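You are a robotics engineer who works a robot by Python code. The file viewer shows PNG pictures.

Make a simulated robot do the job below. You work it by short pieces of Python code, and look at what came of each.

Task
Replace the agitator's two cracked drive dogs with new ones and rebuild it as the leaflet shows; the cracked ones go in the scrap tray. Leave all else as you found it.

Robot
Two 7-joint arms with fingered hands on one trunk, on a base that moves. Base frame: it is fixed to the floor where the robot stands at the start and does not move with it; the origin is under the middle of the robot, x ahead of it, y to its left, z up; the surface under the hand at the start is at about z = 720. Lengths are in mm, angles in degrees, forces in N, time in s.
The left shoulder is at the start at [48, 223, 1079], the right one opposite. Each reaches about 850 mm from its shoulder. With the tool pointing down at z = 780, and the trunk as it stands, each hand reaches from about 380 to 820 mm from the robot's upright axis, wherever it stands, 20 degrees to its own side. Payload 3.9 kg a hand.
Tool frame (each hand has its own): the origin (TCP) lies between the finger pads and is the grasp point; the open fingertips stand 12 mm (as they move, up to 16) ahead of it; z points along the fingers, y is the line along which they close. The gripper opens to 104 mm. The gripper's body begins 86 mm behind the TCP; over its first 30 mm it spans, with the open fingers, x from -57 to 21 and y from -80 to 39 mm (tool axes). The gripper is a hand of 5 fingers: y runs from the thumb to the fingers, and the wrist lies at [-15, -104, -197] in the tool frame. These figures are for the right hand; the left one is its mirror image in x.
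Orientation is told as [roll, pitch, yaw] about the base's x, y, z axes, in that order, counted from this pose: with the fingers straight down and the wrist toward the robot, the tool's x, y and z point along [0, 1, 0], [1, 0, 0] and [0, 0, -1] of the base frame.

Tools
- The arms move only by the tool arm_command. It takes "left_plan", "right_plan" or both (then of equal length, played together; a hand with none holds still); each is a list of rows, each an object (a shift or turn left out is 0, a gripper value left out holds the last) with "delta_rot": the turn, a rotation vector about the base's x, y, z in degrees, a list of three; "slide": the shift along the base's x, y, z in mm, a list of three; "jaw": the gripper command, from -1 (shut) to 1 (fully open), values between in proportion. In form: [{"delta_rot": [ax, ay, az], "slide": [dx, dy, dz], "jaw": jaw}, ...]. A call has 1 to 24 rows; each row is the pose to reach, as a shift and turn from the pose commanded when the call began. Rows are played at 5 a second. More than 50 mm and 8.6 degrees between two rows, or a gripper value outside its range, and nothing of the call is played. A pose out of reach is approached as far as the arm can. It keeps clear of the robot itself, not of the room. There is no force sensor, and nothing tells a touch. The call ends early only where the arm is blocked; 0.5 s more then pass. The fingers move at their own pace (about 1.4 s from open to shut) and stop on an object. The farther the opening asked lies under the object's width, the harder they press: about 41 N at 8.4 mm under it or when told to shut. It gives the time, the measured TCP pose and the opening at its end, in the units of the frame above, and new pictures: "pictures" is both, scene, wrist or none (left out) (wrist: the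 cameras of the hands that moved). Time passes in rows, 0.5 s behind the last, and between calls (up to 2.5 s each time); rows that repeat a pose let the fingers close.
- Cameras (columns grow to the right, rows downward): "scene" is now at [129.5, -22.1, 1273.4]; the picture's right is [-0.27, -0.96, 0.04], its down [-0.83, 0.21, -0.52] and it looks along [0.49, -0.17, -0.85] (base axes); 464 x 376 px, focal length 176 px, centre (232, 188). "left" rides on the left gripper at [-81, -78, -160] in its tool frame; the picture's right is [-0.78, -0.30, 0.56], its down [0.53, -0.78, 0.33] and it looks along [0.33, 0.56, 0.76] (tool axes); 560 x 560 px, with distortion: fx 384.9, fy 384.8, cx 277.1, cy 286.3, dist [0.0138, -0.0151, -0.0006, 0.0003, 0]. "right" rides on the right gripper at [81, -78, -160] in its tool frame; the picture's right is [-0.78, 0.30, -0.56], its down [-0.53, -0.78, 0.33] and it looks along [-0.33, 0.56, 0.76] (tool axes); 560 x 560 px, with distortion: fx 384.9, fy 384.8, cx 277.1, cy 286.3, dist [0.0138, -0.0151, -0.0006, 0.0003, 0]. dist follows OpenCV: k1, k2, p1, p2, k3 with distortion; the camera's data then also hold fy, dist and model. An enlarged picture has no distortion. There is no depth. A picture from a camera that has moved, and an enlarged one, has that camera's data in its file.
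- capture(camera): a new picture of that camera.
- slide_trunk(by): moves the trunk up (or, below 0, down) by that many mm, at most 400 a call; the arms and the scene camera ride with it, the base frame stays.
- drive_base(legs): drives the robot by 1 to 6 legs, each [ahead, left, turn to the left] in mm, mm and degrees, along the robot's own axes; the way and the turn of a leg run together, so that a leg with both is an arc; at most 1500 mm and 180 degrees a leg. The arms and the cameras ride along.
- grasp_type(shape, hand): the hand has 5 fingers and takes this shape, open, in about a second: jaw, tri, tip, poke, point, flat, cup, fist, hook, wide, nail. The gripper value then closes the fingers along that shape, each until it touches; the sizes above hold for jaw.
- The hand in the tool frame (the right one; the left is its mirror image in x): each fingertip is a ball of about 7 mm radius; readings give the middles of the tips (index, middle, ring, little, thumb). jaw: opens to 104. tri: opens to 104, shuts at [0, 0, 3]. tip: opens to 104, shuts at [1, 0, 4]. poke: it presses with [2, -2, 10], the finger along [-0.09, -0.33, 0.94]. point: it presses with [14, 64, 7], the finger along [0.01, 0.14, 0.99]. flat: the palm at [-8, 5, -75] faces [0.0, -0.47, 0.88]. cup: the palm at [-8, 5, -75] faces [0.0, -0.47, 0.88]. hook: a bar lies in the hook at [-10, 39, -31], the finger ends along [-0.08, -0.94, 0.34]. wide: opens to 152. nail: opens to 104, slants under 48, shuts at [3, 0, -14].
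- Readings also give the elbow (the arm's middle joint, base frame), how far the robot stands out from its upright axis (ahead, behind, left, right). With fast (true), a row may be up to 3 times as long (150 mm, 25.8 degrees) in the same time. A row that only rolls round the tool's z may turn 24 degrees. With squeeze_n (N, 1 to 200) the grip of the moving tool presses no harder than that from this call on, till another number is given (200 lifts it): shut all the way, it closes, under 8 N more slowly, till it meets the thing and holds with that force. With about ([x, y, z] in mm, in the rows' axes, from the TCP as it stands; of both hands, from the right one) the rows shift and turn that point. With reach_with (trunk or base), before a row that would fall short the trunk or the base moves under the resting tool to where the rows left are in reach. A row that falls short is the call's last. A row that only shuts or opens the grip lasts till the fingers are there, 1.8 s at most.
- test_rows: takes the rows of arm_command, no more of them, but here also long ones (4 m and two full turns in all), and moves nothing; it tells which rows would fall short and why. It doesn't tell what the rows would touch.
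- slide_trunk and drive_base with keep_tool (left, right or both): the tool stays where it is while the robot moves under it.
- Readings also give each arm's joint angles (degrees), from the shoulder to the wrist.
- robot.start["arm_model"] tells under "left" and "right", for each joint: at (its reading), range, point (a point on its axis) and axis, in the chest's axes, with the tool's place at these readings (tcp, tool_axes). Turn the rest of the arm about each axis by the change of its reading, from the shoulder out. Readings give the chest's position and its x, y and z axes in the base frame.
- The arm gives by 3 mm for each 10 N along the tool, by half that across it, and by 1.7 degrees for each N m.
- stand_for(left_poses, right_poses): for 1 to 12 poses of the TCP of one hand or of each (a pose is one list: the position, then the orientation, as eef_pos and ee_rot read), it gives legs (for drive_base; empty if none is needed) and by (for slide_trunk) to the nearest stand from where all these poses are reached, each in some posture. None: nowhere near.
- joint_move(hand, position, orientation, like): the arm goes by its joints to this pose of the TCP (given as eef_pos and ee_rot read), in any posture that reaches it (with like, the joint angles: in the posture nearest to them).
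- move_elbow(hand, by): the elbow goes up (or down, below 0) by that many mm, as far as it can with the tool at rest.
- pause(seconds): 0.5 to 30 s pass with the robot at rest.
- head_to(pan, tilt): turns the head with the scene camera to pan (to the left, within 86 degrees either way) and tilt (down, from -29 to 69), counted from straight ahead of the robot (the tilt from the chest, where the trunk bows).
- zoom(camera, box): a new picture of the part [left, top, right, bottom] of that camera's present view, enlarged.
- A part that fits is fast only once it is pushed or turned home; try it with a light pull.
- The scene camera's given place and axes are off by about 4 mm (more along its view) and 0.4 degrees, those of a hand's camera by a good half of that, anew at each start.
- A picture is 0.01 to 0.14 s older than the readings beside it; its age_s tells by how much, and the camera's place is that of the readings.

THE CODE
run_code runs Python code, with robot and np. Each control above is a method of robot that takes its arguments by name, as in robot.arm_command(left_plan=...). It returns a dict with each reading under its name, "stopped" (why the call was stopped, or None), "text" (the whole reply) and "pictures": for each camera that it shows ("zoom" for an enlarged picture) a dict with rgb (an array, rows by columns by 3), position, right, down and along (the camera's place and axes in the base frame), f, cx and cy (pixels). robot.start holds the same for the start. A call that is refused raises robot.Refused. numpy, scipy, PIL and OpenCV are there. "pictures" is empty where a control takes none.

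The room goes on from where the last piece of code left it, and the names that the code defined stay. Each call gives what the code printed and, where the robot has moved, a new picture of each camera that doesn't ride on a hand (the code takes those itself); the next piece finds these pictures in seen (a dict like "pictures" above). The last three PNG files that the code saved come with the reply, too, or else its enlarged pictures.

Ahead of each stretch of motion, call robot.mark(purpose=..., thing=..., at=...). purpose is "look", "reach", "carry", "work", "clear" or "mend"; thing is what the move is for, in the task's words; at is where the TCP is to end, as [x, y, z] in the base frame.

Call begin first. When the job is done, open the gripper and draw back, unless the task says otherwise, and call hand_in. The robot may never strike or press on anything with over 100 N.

Request:
begin()

```text
The code runs in /workdir/runs/start0.
clock: 0.0
left_eef_pos: [479.8, 105.0, 1271.9]
left_ee_rot: [-0.1, 0.0, 0.0]
left_gripper_width: 103.8
left_shape: jaw
left_fingertips: [[-5.9, 58.0, 3.4], [11.2, 58.8, 4.3], [28.2, 59.2, 0.5], [43.4, 57.1, -19.2], [-0.3, -59.3, 1.7]]
left_joint angles: [131.2, 21.5, -62.0, 76.6, 80.0, -115.2, 52.2]
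left_elbow: [301.7, 324.4, 1257.3]
right_eef_pos: [404.1, -301.0, 1260.9]
right_ee_rot: [0.1, 0.1, 0.1]
right_gripper_width: 103.6
right_shape: jaw
right_fingertips: [[6.1, 57.9, 3.2], [-10.1, 59.0, 3.9], [-27.9, 58.7, -0.4], [-43.7, 56.0, -19.1], [0.5, -58.8, 1.6]]
right_joint angles: [138.7, 53.7, -68.0, 92.5, -86.1, 115.2, -139.8]
right_elbow: [200.2, -476.5, 1222.8]
trunk travel left (down, up): [-200.0, 191.0]
robot x, y, heading: [3.7, -1.2, 0.3]
stands out: [556.0, 415.0, 405.0, 552.0]
chest position: [9.5, -0.9, 1084.3]
chest axes: [[0.9912, 0.0001, -0.1326], [0.0, 1.0, 0.001], [0.1326, -0.001, 0.9912]]
head pan, tilt: [-15.8, 51.3]
at 0 s; pictures: scene
```

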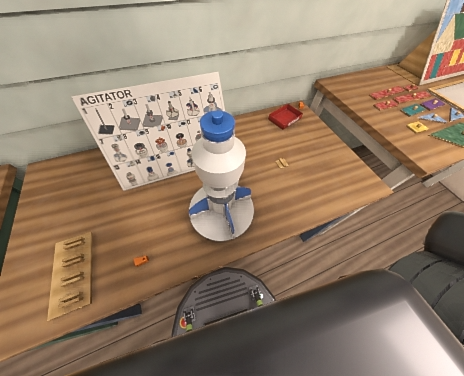

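```python
from PIL import Image
import json
print(robot.start.keys())
for k,v in robot.start.items():
    if k!='pictures': print(k, v)
def save(p,name,scale=1):
    im=Image.fromarray(p['rgb'].astype(np.uint8))
    if scale!=1: im=im.resize((int(im.width*scale),int(im.height*scale)),Image.LANCZOS)
    im.save(name)
z=robot.zoom(camera='scene',box=[65,60,245,200])
print(z.keys()); p=z['pictures']['zoom']; print(p['rgb'].shape, {k:v for k,v in p.items() if k!='rgb'})
save(p,'a.png',2)
z=robot.zoom(camera='scene',box=[160,100,290,250]); save(z['pictures']['zoom'],'b.png',2)
```

```text
dict_keys(['stopped', 'text', 'clock', 'left_eef_pos', 'left_ee_rot', 'left_gripper_width', 'left_shape', 'left_fingertips', 'left_joint angles', 'left_elbow', 'right_eef_pos', 'right_ee_rot', 'right_gripper_width', 'right_shape', 'right_fingertips', 'right_joint angles', 'right_elbow', 'trunk travel left (down, up)', 'robot x, y, heading', 'stands out', 'chest position', 'chest axes', 'head pan, tilt', 'pictures', 'arm_model'])
stopped None
text clock: 0.0
left_eef_pos: [479.8, 105.0, 1271.9]
left_ee_rot: [-0.1, 0.0, 0.0]
left_gripper_width: 103.8
left_shape: jaw
left_fingertips: [[-5.9, 58.0, 3.4], [11.2, 58.8, 4.3], [28.2, 59.2, 0.5], [43.4, 57.1, -19.2], [-0.3, -59.3, 1.7]]
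left_joint angles: [131.2, 21.5, -62.0, 76.6, 80.0, -115.2, 52.2]
left_elbow: [301.7, 324.4, 1257.3]
right_eef_pos: [404.1, -301.0, 1260.9]
right_ee_rot: [0.1, 0.1, 0.1]
right_gripper_width: 103.6
right_shape: jaw
right_fingertips: [[6.1, 57.9, 3.2], [-10.1, 59.0, 3.9], [-27.9, 58.7, -0.4], [-43.7, 56.0, -19.1], [0.5, -58.8, 1.6]]
right_joint angles: [138.7, 53.7, -68.0, 92.5, -86.1, 115.2, -139.8]
right_elbow: [200.2, -476.5, 1222.8]
trunk travel left (down, up): [-200.0, 191.0]
robot x, y, heading: [3.7, -1.2, 0.3]
stands out: [556.0, 415.0, 405.0, 552.0]
chest position: [9.5, -0.9, 1084.3]
chest axes: [[0.9912, 0.0001, -0.1326], [0.0, 1.0, 0.001], [0.1326, -0.001, 0.9912]]
head pan, tilt: [-15.8, 51.3]
clock 0.0
left_eef_pos [479.8, 105.0, 1271.9]
left_ee_rot [-0.1, 0.0, 0.0]
left_gripper_width 103.8
left_shape jaw
left_fingertips [[-5.9, 58.0, 3.4], [11.2, 58.8, 4.3], [28.2, 59.2, 0.5], [43.4, 57.1, -19.2], [-0.3, -59.3, 1.7]]
left_joint angles [131.2, 21.5, -62.0, 76.6, 80.0, -115.2, 52.2]
left_elbow [301.7, 324.4, 1257.3]
right_eef_pos [404.1, -301.0, 1260.9]
right_ee_rot [0.1, 0.1, 0.1]
right_gripper_width 103.6
right_shape jaw
right_fingertips [[6.1, 57.9, 3.2], [-10.1, 59.0, 3.9], [-27.9, 58.7, -0.4], [-43.7, 56.0, -19.1], [0.5, -58.8, 1.6]]
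right_joint angles [138.7, 53.7, -68.0, 92.5, -86.1, 115.2, -139.8]
right_elbow [200.2, -476.5, 1222.8]
trunk travel left (down, up) [-200.0, 191.0]
robot x, y, heading [3.7, -1.2, 0.3]
stands out [556.0, 415.0, 405.0, 552.0]
chest position [9.5, -0.9, 1084.3]
chest axes [[0.9912, 0.0001, -0.1326], [0.0, 1.0, 0.001], [0.1326, -0.001, 0.9912]]
head pan, tilt [-15.8, 51.3]
arm_model {'left': {'at': [131.2, 21.47, -61.96, 76.64, 80.02, -115.2, 52.21], 'range': [[-66.0, 170.0], [-23.0, 147.0], [-147.0, 147.0], [2.0, 144.0], [-164.0, 164.0], [-115.0, 115.0], [-172.0, 172.0]], 'point': [[38.5, 154.6, 0.3], [38.5, 224.1, 0.3], [107.3, 260.1, 60.6], [266.3, 327.8, 212.6], [289.5, 269.6, 289.0], [309.2, 122.8, 431.7], [347.9, 122.7, 392.5]], 'axis': [[-0.0001, -1.0, 0.001], [-0.6597, 0.0008, 0.7515], [-0.6995, -0.3664, -0.6136], [0.7115, -0.4382, -0.5494], [-0.0959, 0.7139, -0.6936], [-0.5624, -0.6139, -0.554], [-0.7023, 0.0008, 0.7119]], 'slides': [False, False, False, False, False, False, False], 'tcp': [438.9, 107.6, 250.0], 'tool_axes': [[-0.0003, 1.0, -0.0015], [0.9912, 0.0005, 0.1324], [0.1324, -0.0015, -0.9912]]}, 'right': {'at': [138.72, 53.66, -68.01, 92.54, -86.08, 115.19, -139.75], 'range': [[-66.0, 170.0], [-23.0, 147.0], [-147.0, 147.0], [2.0, 144.0], [-164.0, 164.0], [-115.0, 115.0], [-172.0, 172.0]], 'point': [[38.5, -152.5, 0.6], [38.5, -222.0, 0.7], [76.8, -301.1, 44.6], [170.5, -474.7, 163.2], [197.1, -433.7, 249.0], [236.8, -313.4, 411.0], [275.4, -313.4, 371.8]], 'axis': [[-0.0001, -1.0, 0.001], [0.7524, -0.0007, -0.6587], [0.3902, -0.8052, 0.4466], [-0.8964, -0.2214, 0.384], [0.1929, 0.5853, 0.7875], [-0.4595, 0.7631, -0.4546], [0.7024, -0.001, -0.7117]], 'slides': [False, False, False, False, False, False, False], 'tcp': [366.5, -298.6, 229.3], 'tool_axes':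 [[0.0005, 1.0, -0.0009], [0.9912, -0.0004, 0.1326], [0.1326, -0.001, -0.9912]]}}
dict_keys(['stopped', 'text', '2.58 times; it has an f, cx and cy of its own', 'pictures'])
(376, 464, 3) {'position': array([ 129.5,  -22.1, 1273.4]), 'right': array([-0.2694, -0.9624,  0.0351]), 'down': array([-0.8273,  0.2126, -0.5199]), 'along': array([ 0.4929, -0.1691, -0.8535]), 'f': 452.6, 'cx': 430.5, 'cy': 337.5, 'age_s': 0.043}
at 0 s; pictures: a.png, b.png
```

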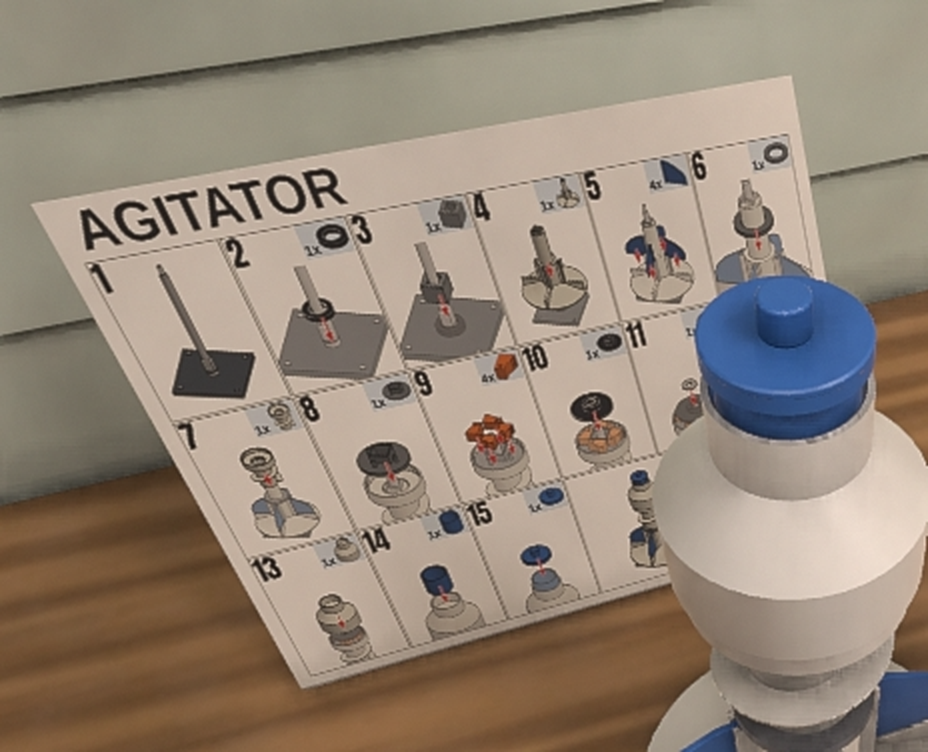

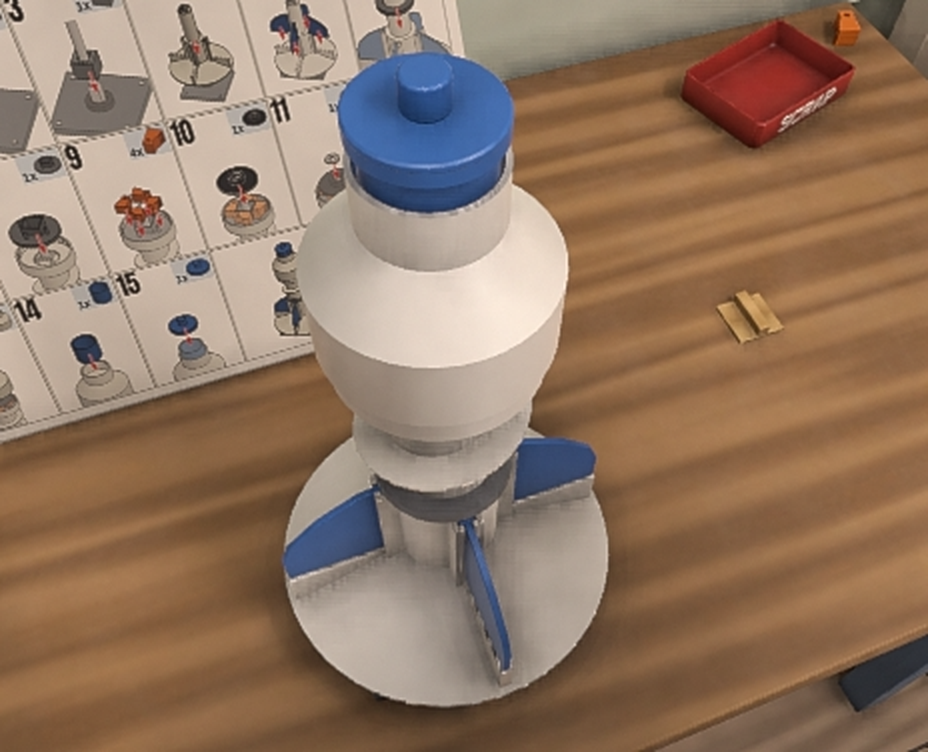

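```python
def zm(cam,box,name,scale=2):
    z=robot.zoom(camera=cam,box=box); p=z['pictures']['zoom']; save(p,name,scale); return p
zm('scene',[130,115,207,177],'a.png')
for c in ['left','right']:
    r=robot.capture(camera=c); save(r['pictures'][c],c+'.png',1.5)
    print({k:v for k,v in r['pictures'][c].items() if k!='rgb'})
```

```text
{'position': array([ 401.9,   24.1, 1430.7]), 'right': array([-0.2971, -0.7753, -0.5574]), 'down': array([-0.7771,  0.5355, -0.3306]), 'along': array([ 0.5549,  0.335 , -0.7616]), 'f': 384.9, 'cx': 277.1, 'cy': 286.3, 'fy': 384.8, 'dist': array([ 0.0138, -0.0151, -0.0006,  0.0003,  0.    ]), 'model': 'radial', 'age_s': 0.024}
{'position': array([ 327.6, -220.6, 1420.1]), 'right': array([ 0.2963, -0.7763,  0.5564]), 'down': array([-0.7775, -0.5344, -0.3317]), 'along': array([ 0.5549, -0.3343, -0.7619]), 'f': 384.9, 'cx': 277.1, 'cy': 286.3, 'fy': 384.8, 'dist': array([ 0.0138, -0.0151, -0.0006,  0.0003,  0.    ]), 'model': 'radial', 'age_s': 0.031}
at 0 s; pictures: a.png, left.png, right.png
```

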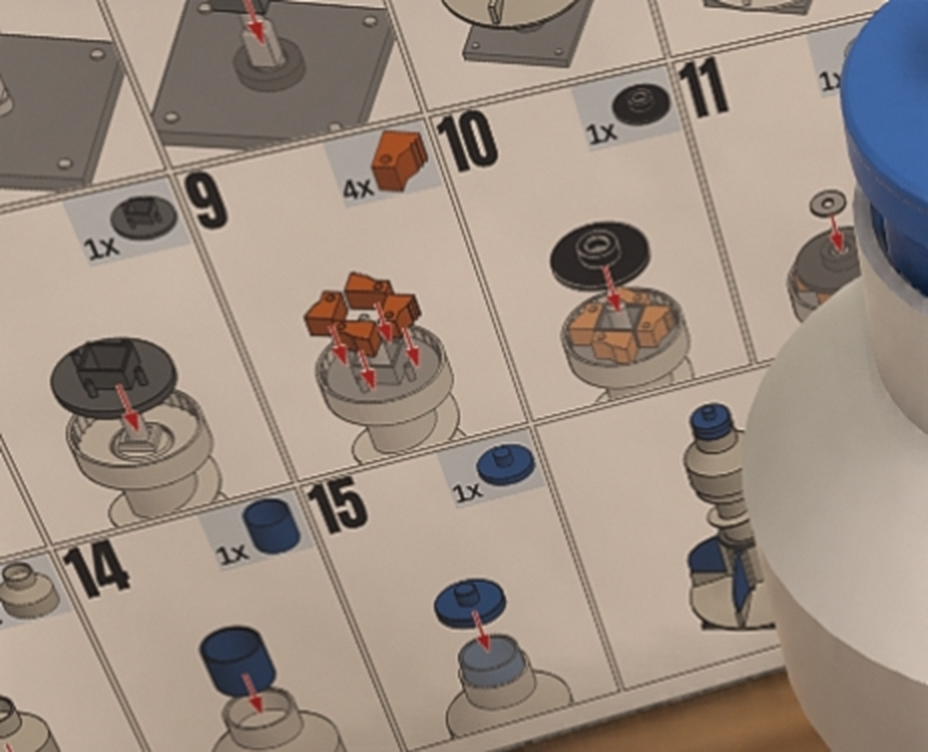

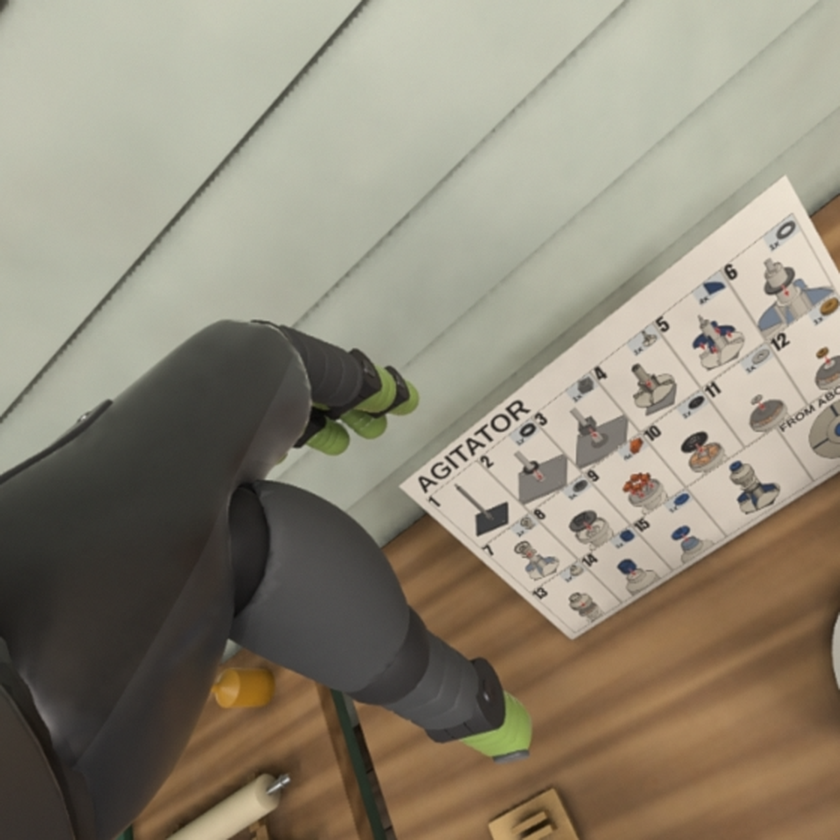

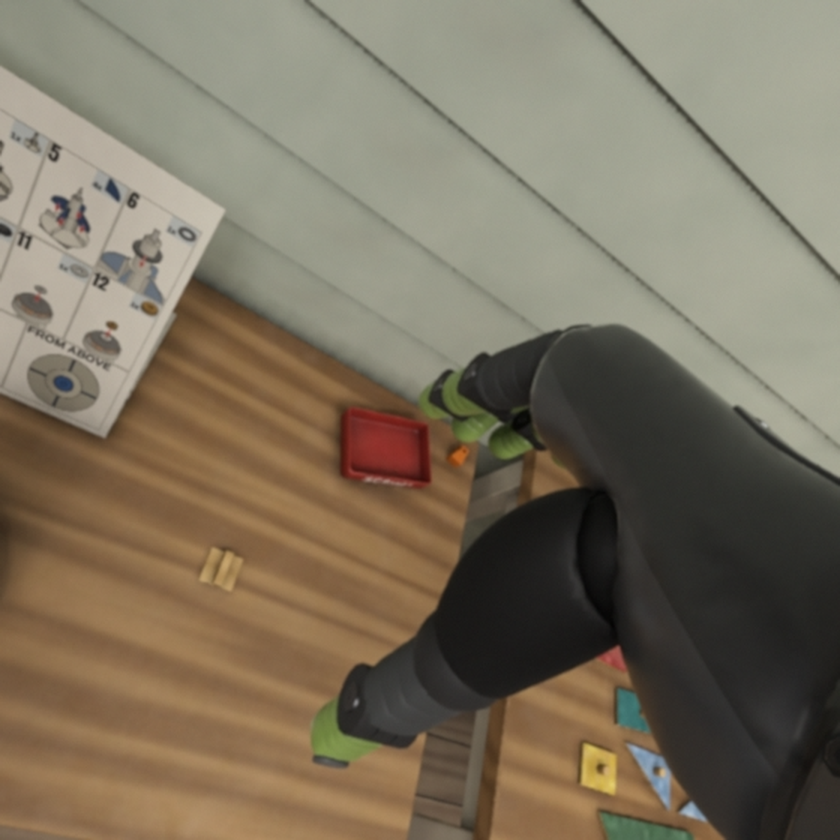

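```python
zm('left',[460,180,560,320],'a.png',1.6)
zm('right',[0,150,130,290],'b.png',1.6)
zm('left',[340,255,500,420],'c.png',1.8)
```

```text
at 0 s; pictures: a.png, b.png, c.png
```

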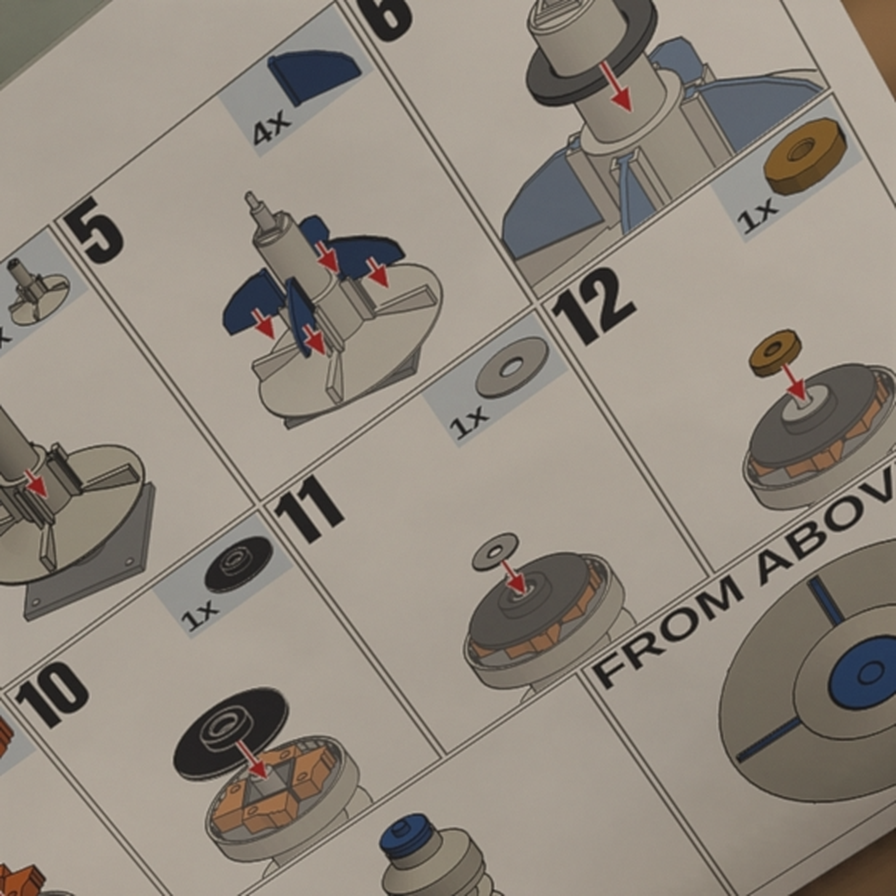

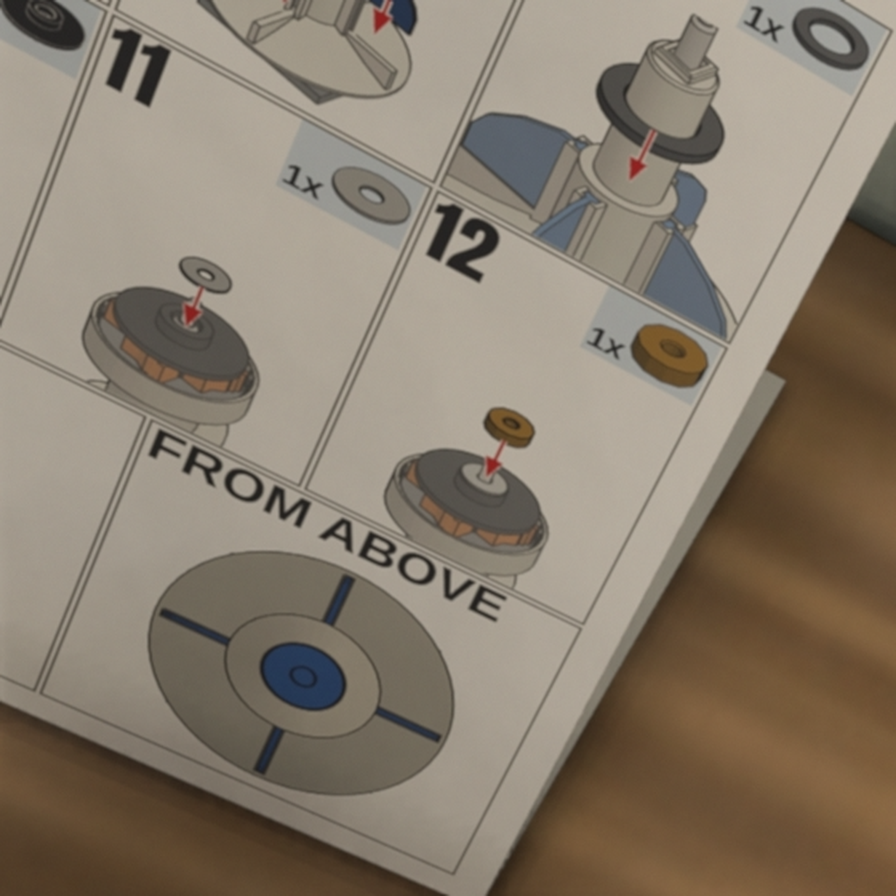

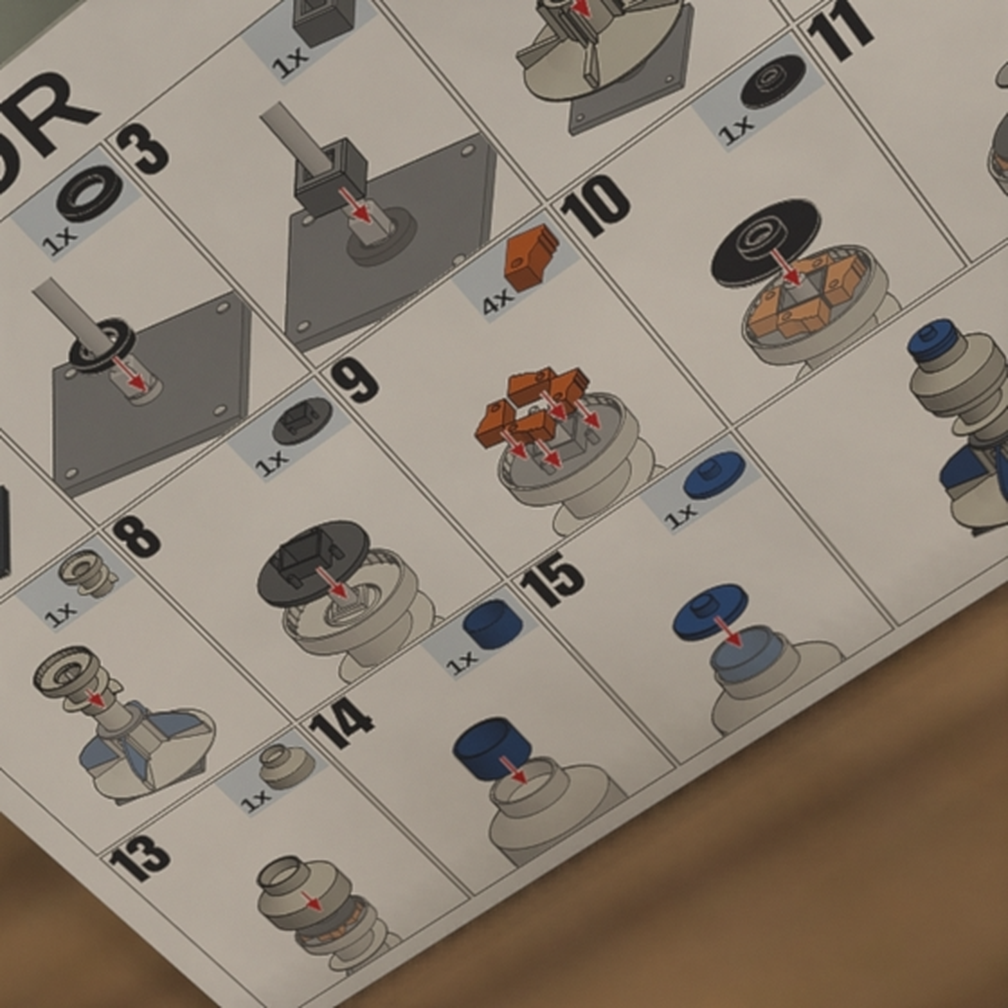

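```python
zm('scene',[30,220,160,325],'a.png')
zm('scene',[255,90,332,175],'b.png')
zm('left',[395,290,455,350],'c.png',1.8)
```

```text
at 0 s; pictures: a.png, b.png, c.png
```

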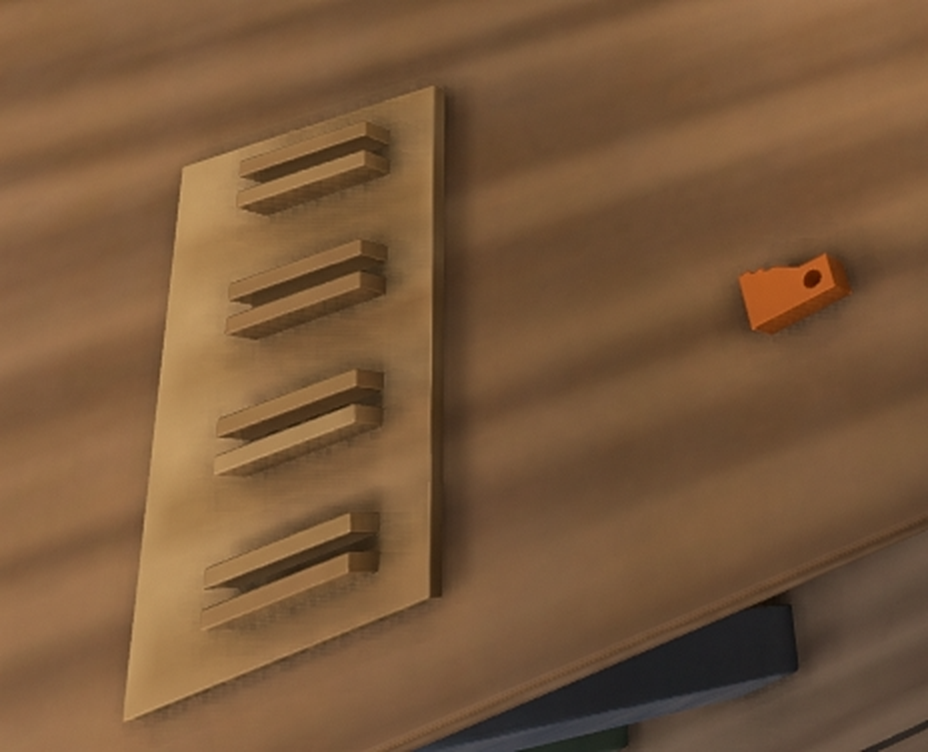

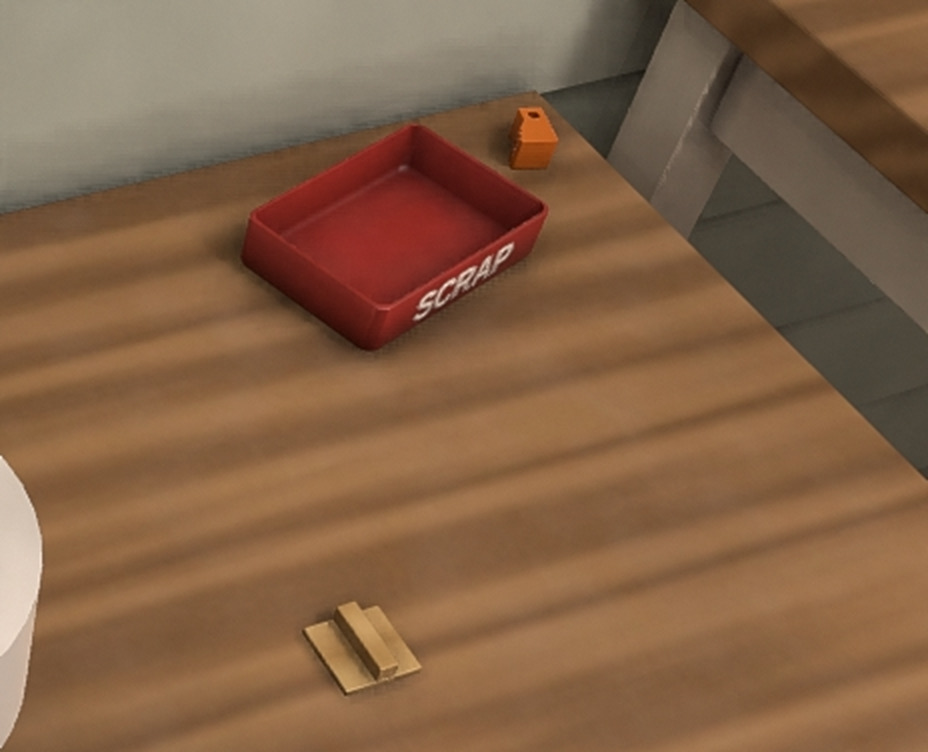

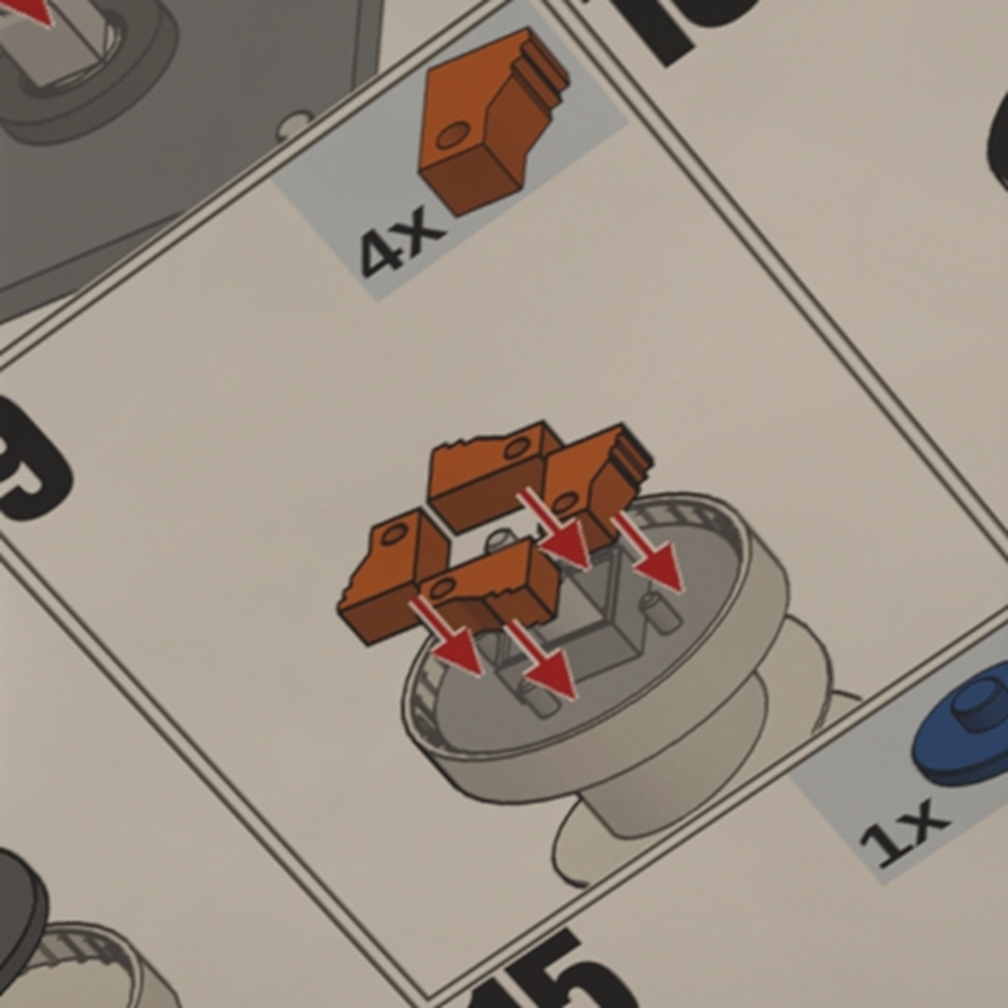

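```python
import cv2
from scipy.spatial.transform import Rotation as Rot
np.set_printoptions(precision=1,suppress=True)
def ray(p,u,v,s=1):
    u=(u+0.5)/s-0.5 if s!=1 else u; v=(v+0.5)/s-0.5 if s!=1 else v
    if 'dist' in p and p['dist'] is not None and np.any(p['dist']):
        K=np.array([[p['f'],0,p['cx']],[0,p.get('fy',p['f']),p['cy']],[0,0,1]])
        x,y=cv2.undistortPoints(np.array([[[u,v]]],float),K,np.array(p['dist']))[0,0]
    else:
        x=(u-p['cx'])/p['f']; y=(v-p['cy'])/p.get('fy',p['f'])
    d=np.array(p['right'])*x+np.array(p['down'])*y+np.array(p['along'])
    return np.array(p['position'],float), d/np.linalg.norm(d)
def onz(p,u,v,z,s=1):
    o,d=ray(p,u,v,s); return o+d*(z-o[2])/d[2]
def tri(rays):
    A=np.zeros((3,3));b=np.zeros(3)
    for o,d in rays:
        M=np.eye(3)-np.outer(d,d);A+=M;b+=M@o
    X=np.linalg.solve(A,b)
    return X,[round(float(np.linalg.norm(np.cross(X-o,d))),2) for o,d in rays]
def proj(p,X,s=1):
    X=np.atleast_2d(X)-np.array(p['position'])
    x=X@np.array(p['right']);y=X@np.array(p['down']);z=X@np.array(p['along'])
    x=x/z;y=y/z
    if 'dist' in p and p['dist'] is not None and np.any(p['dist']):
        k1,k2,p1,p2,k3=p['dist'];r2=x*x+y*y;k=1+k1*r2+k2*r2*r2+k3*r2**3
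        x,y=x*k+2*p1*x*y+p2*(r2+2*x*x), y*k+p1*(r2+2*y*y)+2*p2*x*y
    uv=np.stack([x*p['f']+p['cx'],y*p.get('fy',p['f'])+p['cy']],1)
    return (uv+0.5)*s-0.5
S0=robot.capture(camera='scene')['pictures']['scene']
L0=robot.capture(camera='left')['pictures']['left']
R0=robot.capture(camera='right')['pictures']['right']
for n,uv in dict(dogL=(141,260),dogR=(300,103),tray=(285,117),rest=(282,163),edge1=(0,362),edge2=(392,191),corner=(302,98),leafL=(123,190),rackc=(70,275),agit=(222,214)).items():
    print(n,onz(S0,*uv,720))
for n,uv in dict(dogR=(459,457),tray=(386,448),rest=(221,569),leafR=(105,436)).items():
    print(n,onz(R0,*uv,720,1.5))
pR=zm('right',[205,255,335,400],'a.png',1.8)
pS=zm('scene',[255,90,332,175],'b.png')
pA=zm('scene',[150,105,290,245],'c.png',2.4)
```

```text
dogL [279.1 190.5 720. ]
dogR [ 871.8 -628.6  720. ]
tray [ 782.1 -499.3  720. ]
rest [ 513.5 -362.6  720. ]
edge1 [140.9 491.4 720. ]
edge2 [ 285.  -716.8  720. ]
corner [ 911.3 -661.1  720. ]
leafL [538.1 248.4 720. ]
rackc [290.  376.7 720. ]
agit [358.4 -71.2 720. ]
dogR [ 841.5 -617.7  720. ]
tray [ 777.5 -492.4  720. ]
rest [ 509.6 -357.6  720. ]
leafR [ 582.2 -170.   720. ]
at 0 s; pictures: a.png, b.png, c.png
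```

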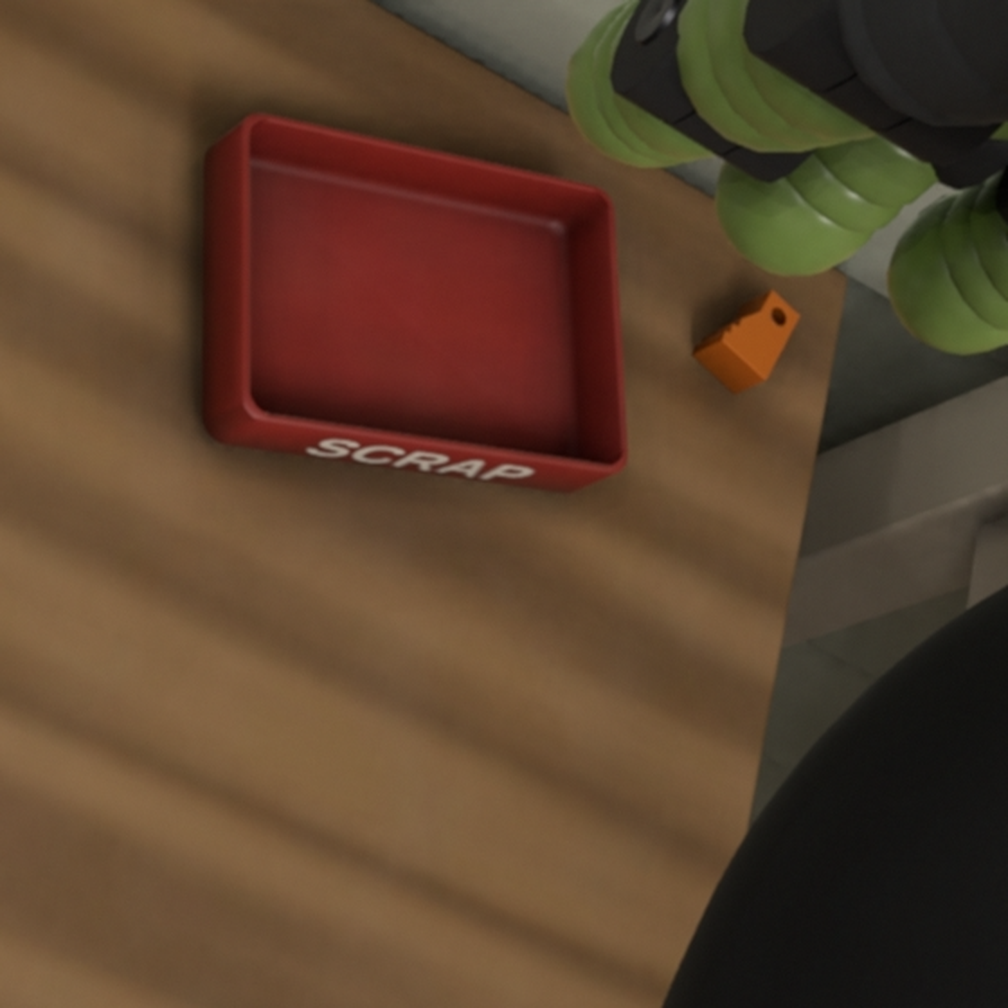

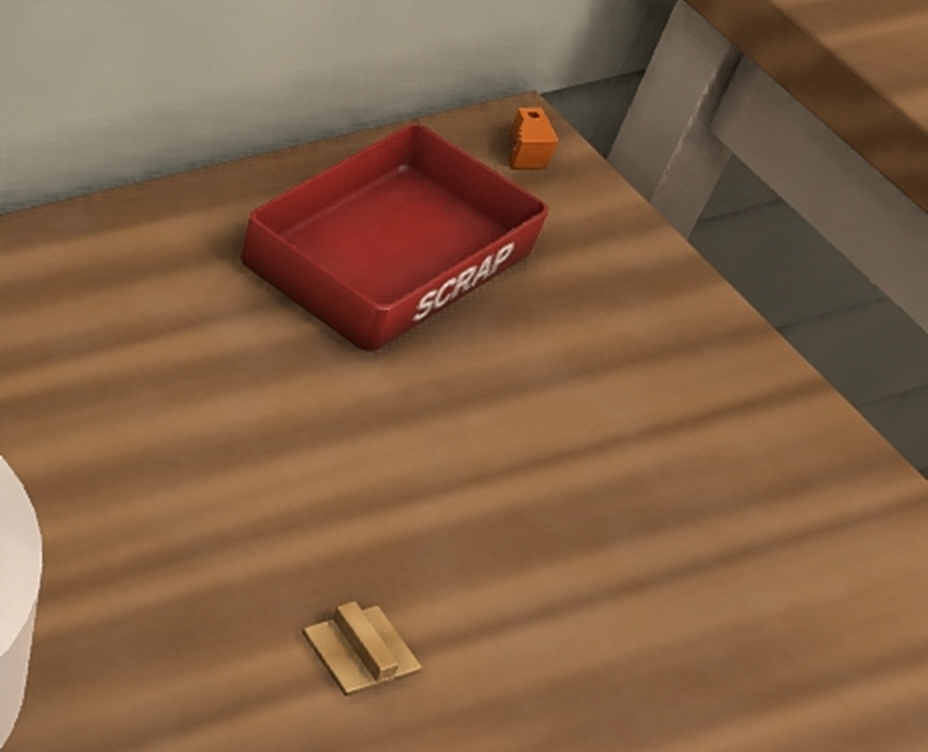

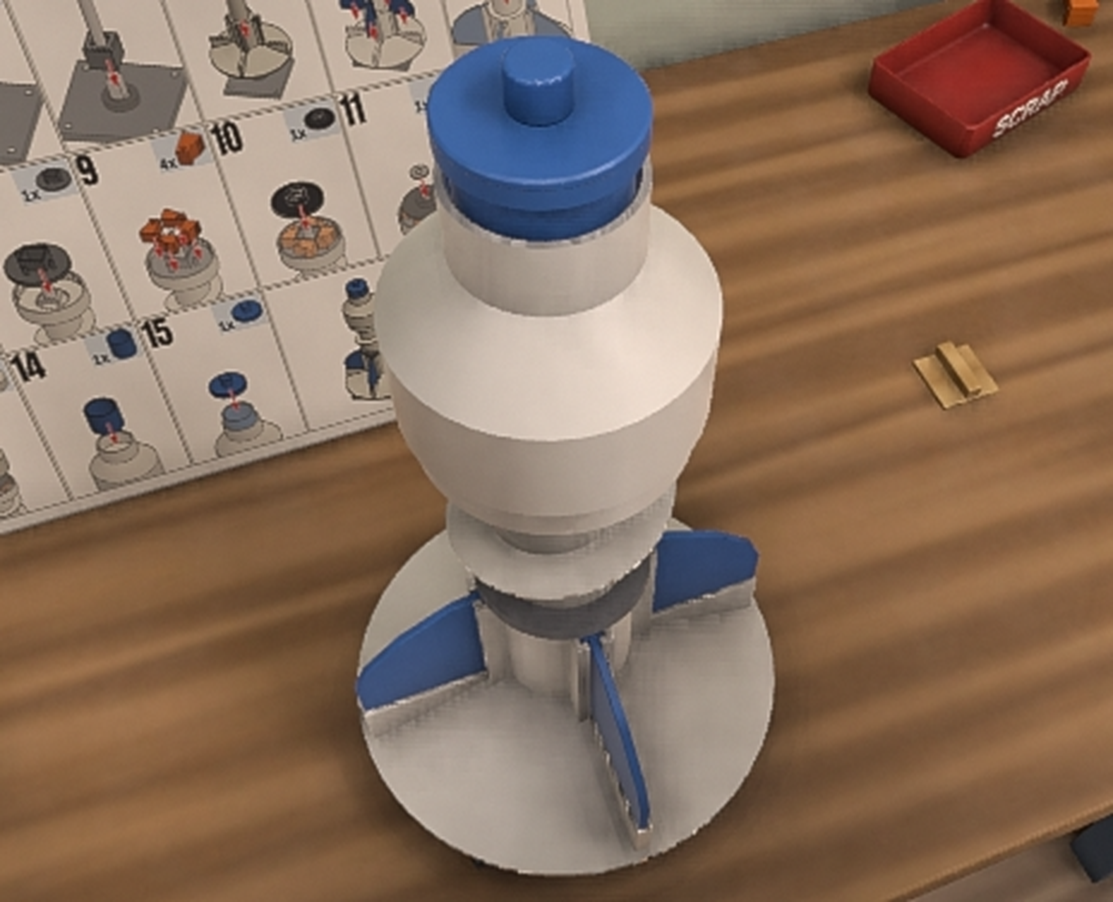

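```python
zm('left',[365,345,485,425],'a.png',1.8)
pLa=zm('left',[480,380,560,500],'b.png',1.4)
pU=zm('scene',[0,150,464,376],'c.png',2.4)
for n,uv in dict(basefront=(228,268),baseL=(173,330),baseR=(275,298),legL=(140,310),legR=(301,238)).items():
    print(n,[onz(S0,*uv,z) for z in (0,200,400)])
```

```text
basefront [array([272. , -80.8,   0. ]), array([249.6, -71.6, 200. ]), array([227.3, -62.4, 400. ])]
baseL [array([ 44.7, 301. ,   0. ]), array([ 58. , 250.2, 200. ]), array([ 71.4, 199.5, 400. ])]
baseR [array([  30.2, -317.5,    0. ]), array([  45.8, -271.1,  200. ]), array([  61.4, -224.7,  400. ])]
legL [array([190.7, 476.5,   0. ]), array([181.1, 398.2, 200. ]), array([171.5, 319.9, 400. ])]
legR [array([ 324.8, -649.6,    0. ]), array([ 294.1, -551. ,  200. ]), array([ 263.4, -452.5,  400. ])]
at 0 s; pictures: a.png, b.png, c.png
```

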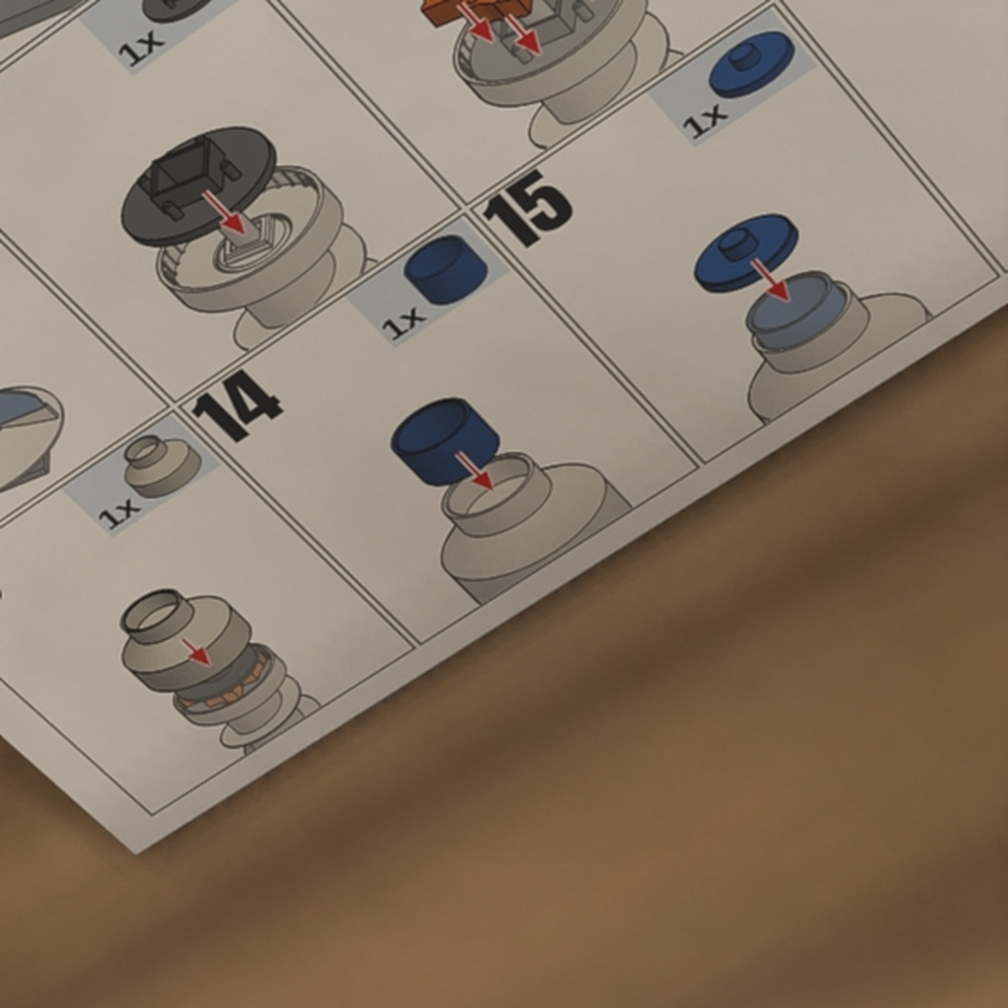

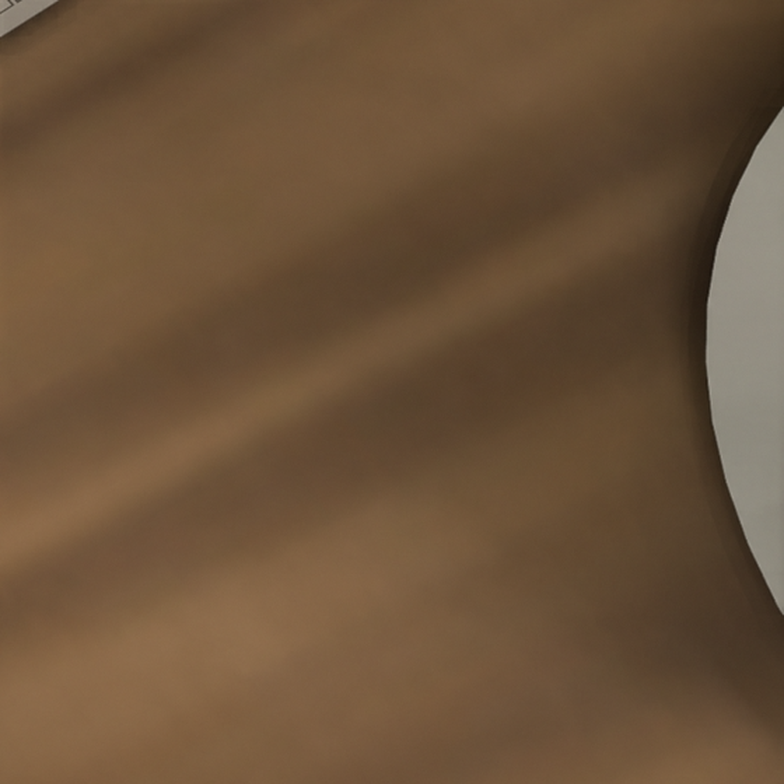

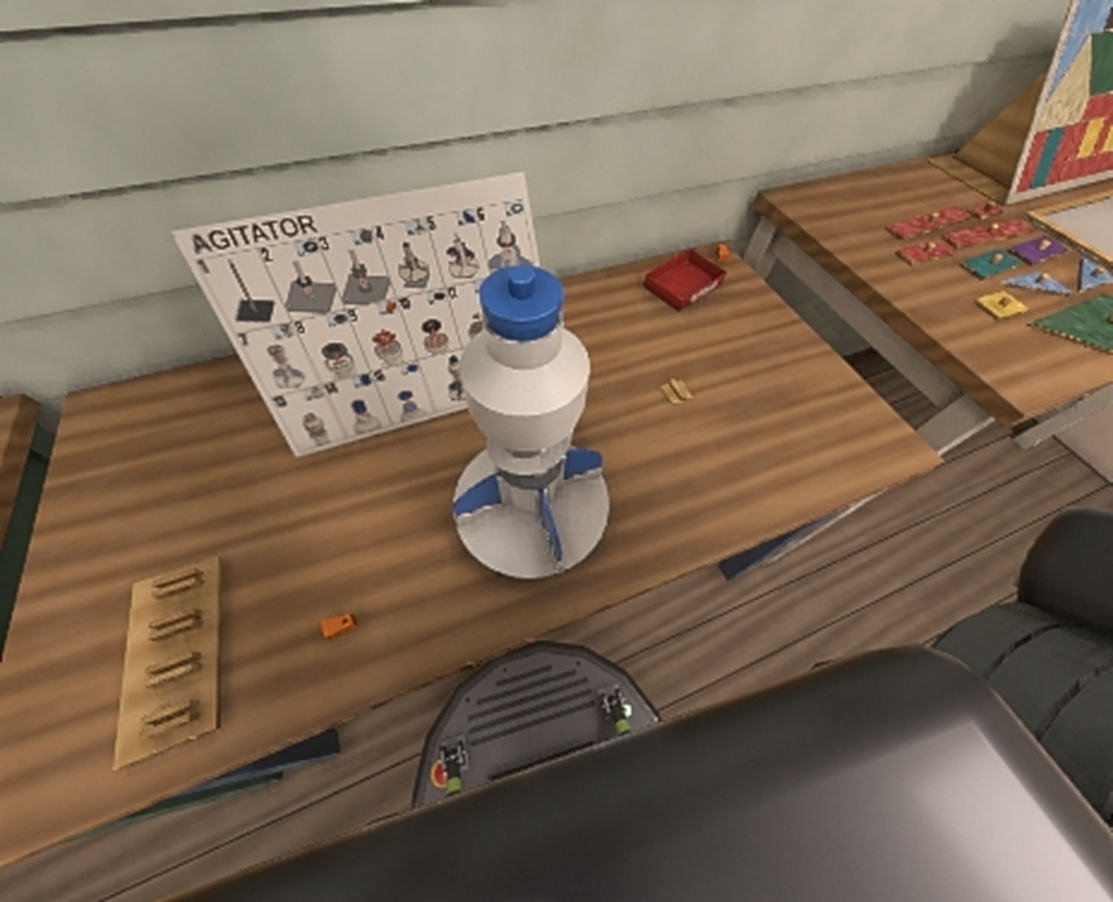

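```python
from scipy.optimize import least_squares
def circ_res(p,pts,s,cx,cy,z,r):
    return [np.hypot(*(onz(p,u,v,z,s)[:2]-[cx,cy]))-r for u,v in pts]
baseS=[(358,690),(375,770),(430,835),(500,867),(570,874),(640,858),(720,805),(765,735),(774,680),(765,620),(385,585),(420,545)]
baseL=[(783,108),(757,148),(735,195),(717,248),(707,305),(706,360),(712,420),(726,482),(749,545),(783,612)]
f=lambda q: circ_res(pA,baseS,2.4,*q)+circ_res(pLa,baseL,1.4,*q)
r=least_squares(f,[345,-68,750,100]);print(r.x,np.round(r.fun,1))
ax=r.x[:2]
for n,pts in dict(lidtop=[(428,108),(445,150),(490,176),(545,181),(600,170),(640,138),(652,105),(635,65),(590,41),(480,46),(442,72)],
 necktop=[(436,185),(455,220),(500,242),(550,247),(600,236),(640,208),(652,175)],
 neckbot=[(452,265),(480,300),(545,317),(600,306),(640,270)],
 shoulder=[(377,310),(395,370),(450,420),(520,440),(580,437),(660,405),(705,360),(722,305),(705,245),(665,212),(420,225),(385,270)],
 skirt=[(440,485),(490,511),(555,517),(620,503),(670,468)],
 knobtop=[(503,62),(515,80),(540,86),(565,78),(575,60),(560,41),(538,37),(515,43)]).items():
    r=least_squares(lambda q:circ_res(pA,pts,2.4,ax[0],ax[1],*q),[1000,40]);print(n,r.x,np.round(r.fun,1))
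```

```text
[365.9 -71.6 753.3 104.6] [-1.3  0.9  1.5  0.8  0.2 -0.7 -1.1  0.  -0.1  0.5  0.3  0.2  0.4  0.3
  0.1  0.2  0.1 -0.1 -0.2 -0.3 -0.6 -1. ]
lidtop [1086.    28.3] [ 0.8  1.3  1.1 -0.2 -0.6 -1.6 -1.3 -0.2 -0.3  0.2  0.7]
necktop [1065.3   29. ] [ 0.8  1.4  0.5 -0.3 -0.7 -0.7 -1. ]
neckbot [982.6  41.5] [ 17.7  -1.6 -18.5  -9.8  12.1]
shoulder [1015.6   52.6] [ 0.1  0.5  1.3  1.  -0.1 -1.4 -1.5 -0.8  0.8 -0.3  0.   0.3]
skirt [972.8  51.7] [ 1.8  1.4 -0.2 -0.9 -2.1]
knobtop [1098.4    9.1] [ 0.6  0.8  0.4 -0.8 -1.4 -0.4  0.2  0.6]
at 0 s; pictures: none, as the robot has not moved
```

```python
def sf(**k):
    try:
        r=robot.stand_for(**k); print({a:b for a,b in r.items() if a not in('pictures','text')})
    except Exception as e: print('ref',e)
A=[365,-72]
sf(right_poses=[A+[1050,0,0,60],A+[1130,0,0,60],A+[975,0,0,60]])
sf(right_poses=[A+[1050,0,0,0],A+[1130,0,0,0],A+[975,0,0,0]])
sf(right_poses=[A+[1050,0,0,90],A+[1130,0,0,90],A+[975,0,0,90]])
sf(right_poses=[[845,-618,732,0,0,-30]])
sf(right_poses=[[775,-495,770,0,0,-30]])
sf(right_poses=[A+[1130,0,0,60],A+[975,0,0,60],[845,-618,732,0,0,-30],[775,-495,770,0,0,-30]])
sf(right_poses=[A+[1130,0,0,60],A+[975,0,0,60],[775,-495,770,0,0,-30]],left_poses=[[275,188,732,0,0,0]])
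sf(left_poses=[[275,188,732,0,0,0]])
sf(left_poses=[A+[1050,0,0,-60],A+[1130,0,0,-60],A+[975,0,0,-60]])
```

```text
{'stopped': None, 'legs': [], 'by': 0.0}
{'stopped': None, 'legs': [], 'by': 0.0}
{'stopped': None, 'legs': [], 'by': 0.0}
{'stopped': None, 'legs': [[225.0, -300.0, 0.0]], 'by': 0.0}
{'stopped': None, 'legs': [[150.0, -150.0, 0.0]], 'by': 0.0}
{'stopped': None, 'legs': [[150.0, -225.0, 0.0], [0.0, 0.0, 30.0]], 'by': 0.0}
{'stopped': None, 'legs': [[75.0, -225.0, 0.0], [0.0, 0.0, 15.0]], 'by': 0.0}
{'stopped': None, 'legs': [], 'by': 100.0}
{'stopped': None, 'legs': [], 'by': 0.0}
at 0 s; pictures: scene
```

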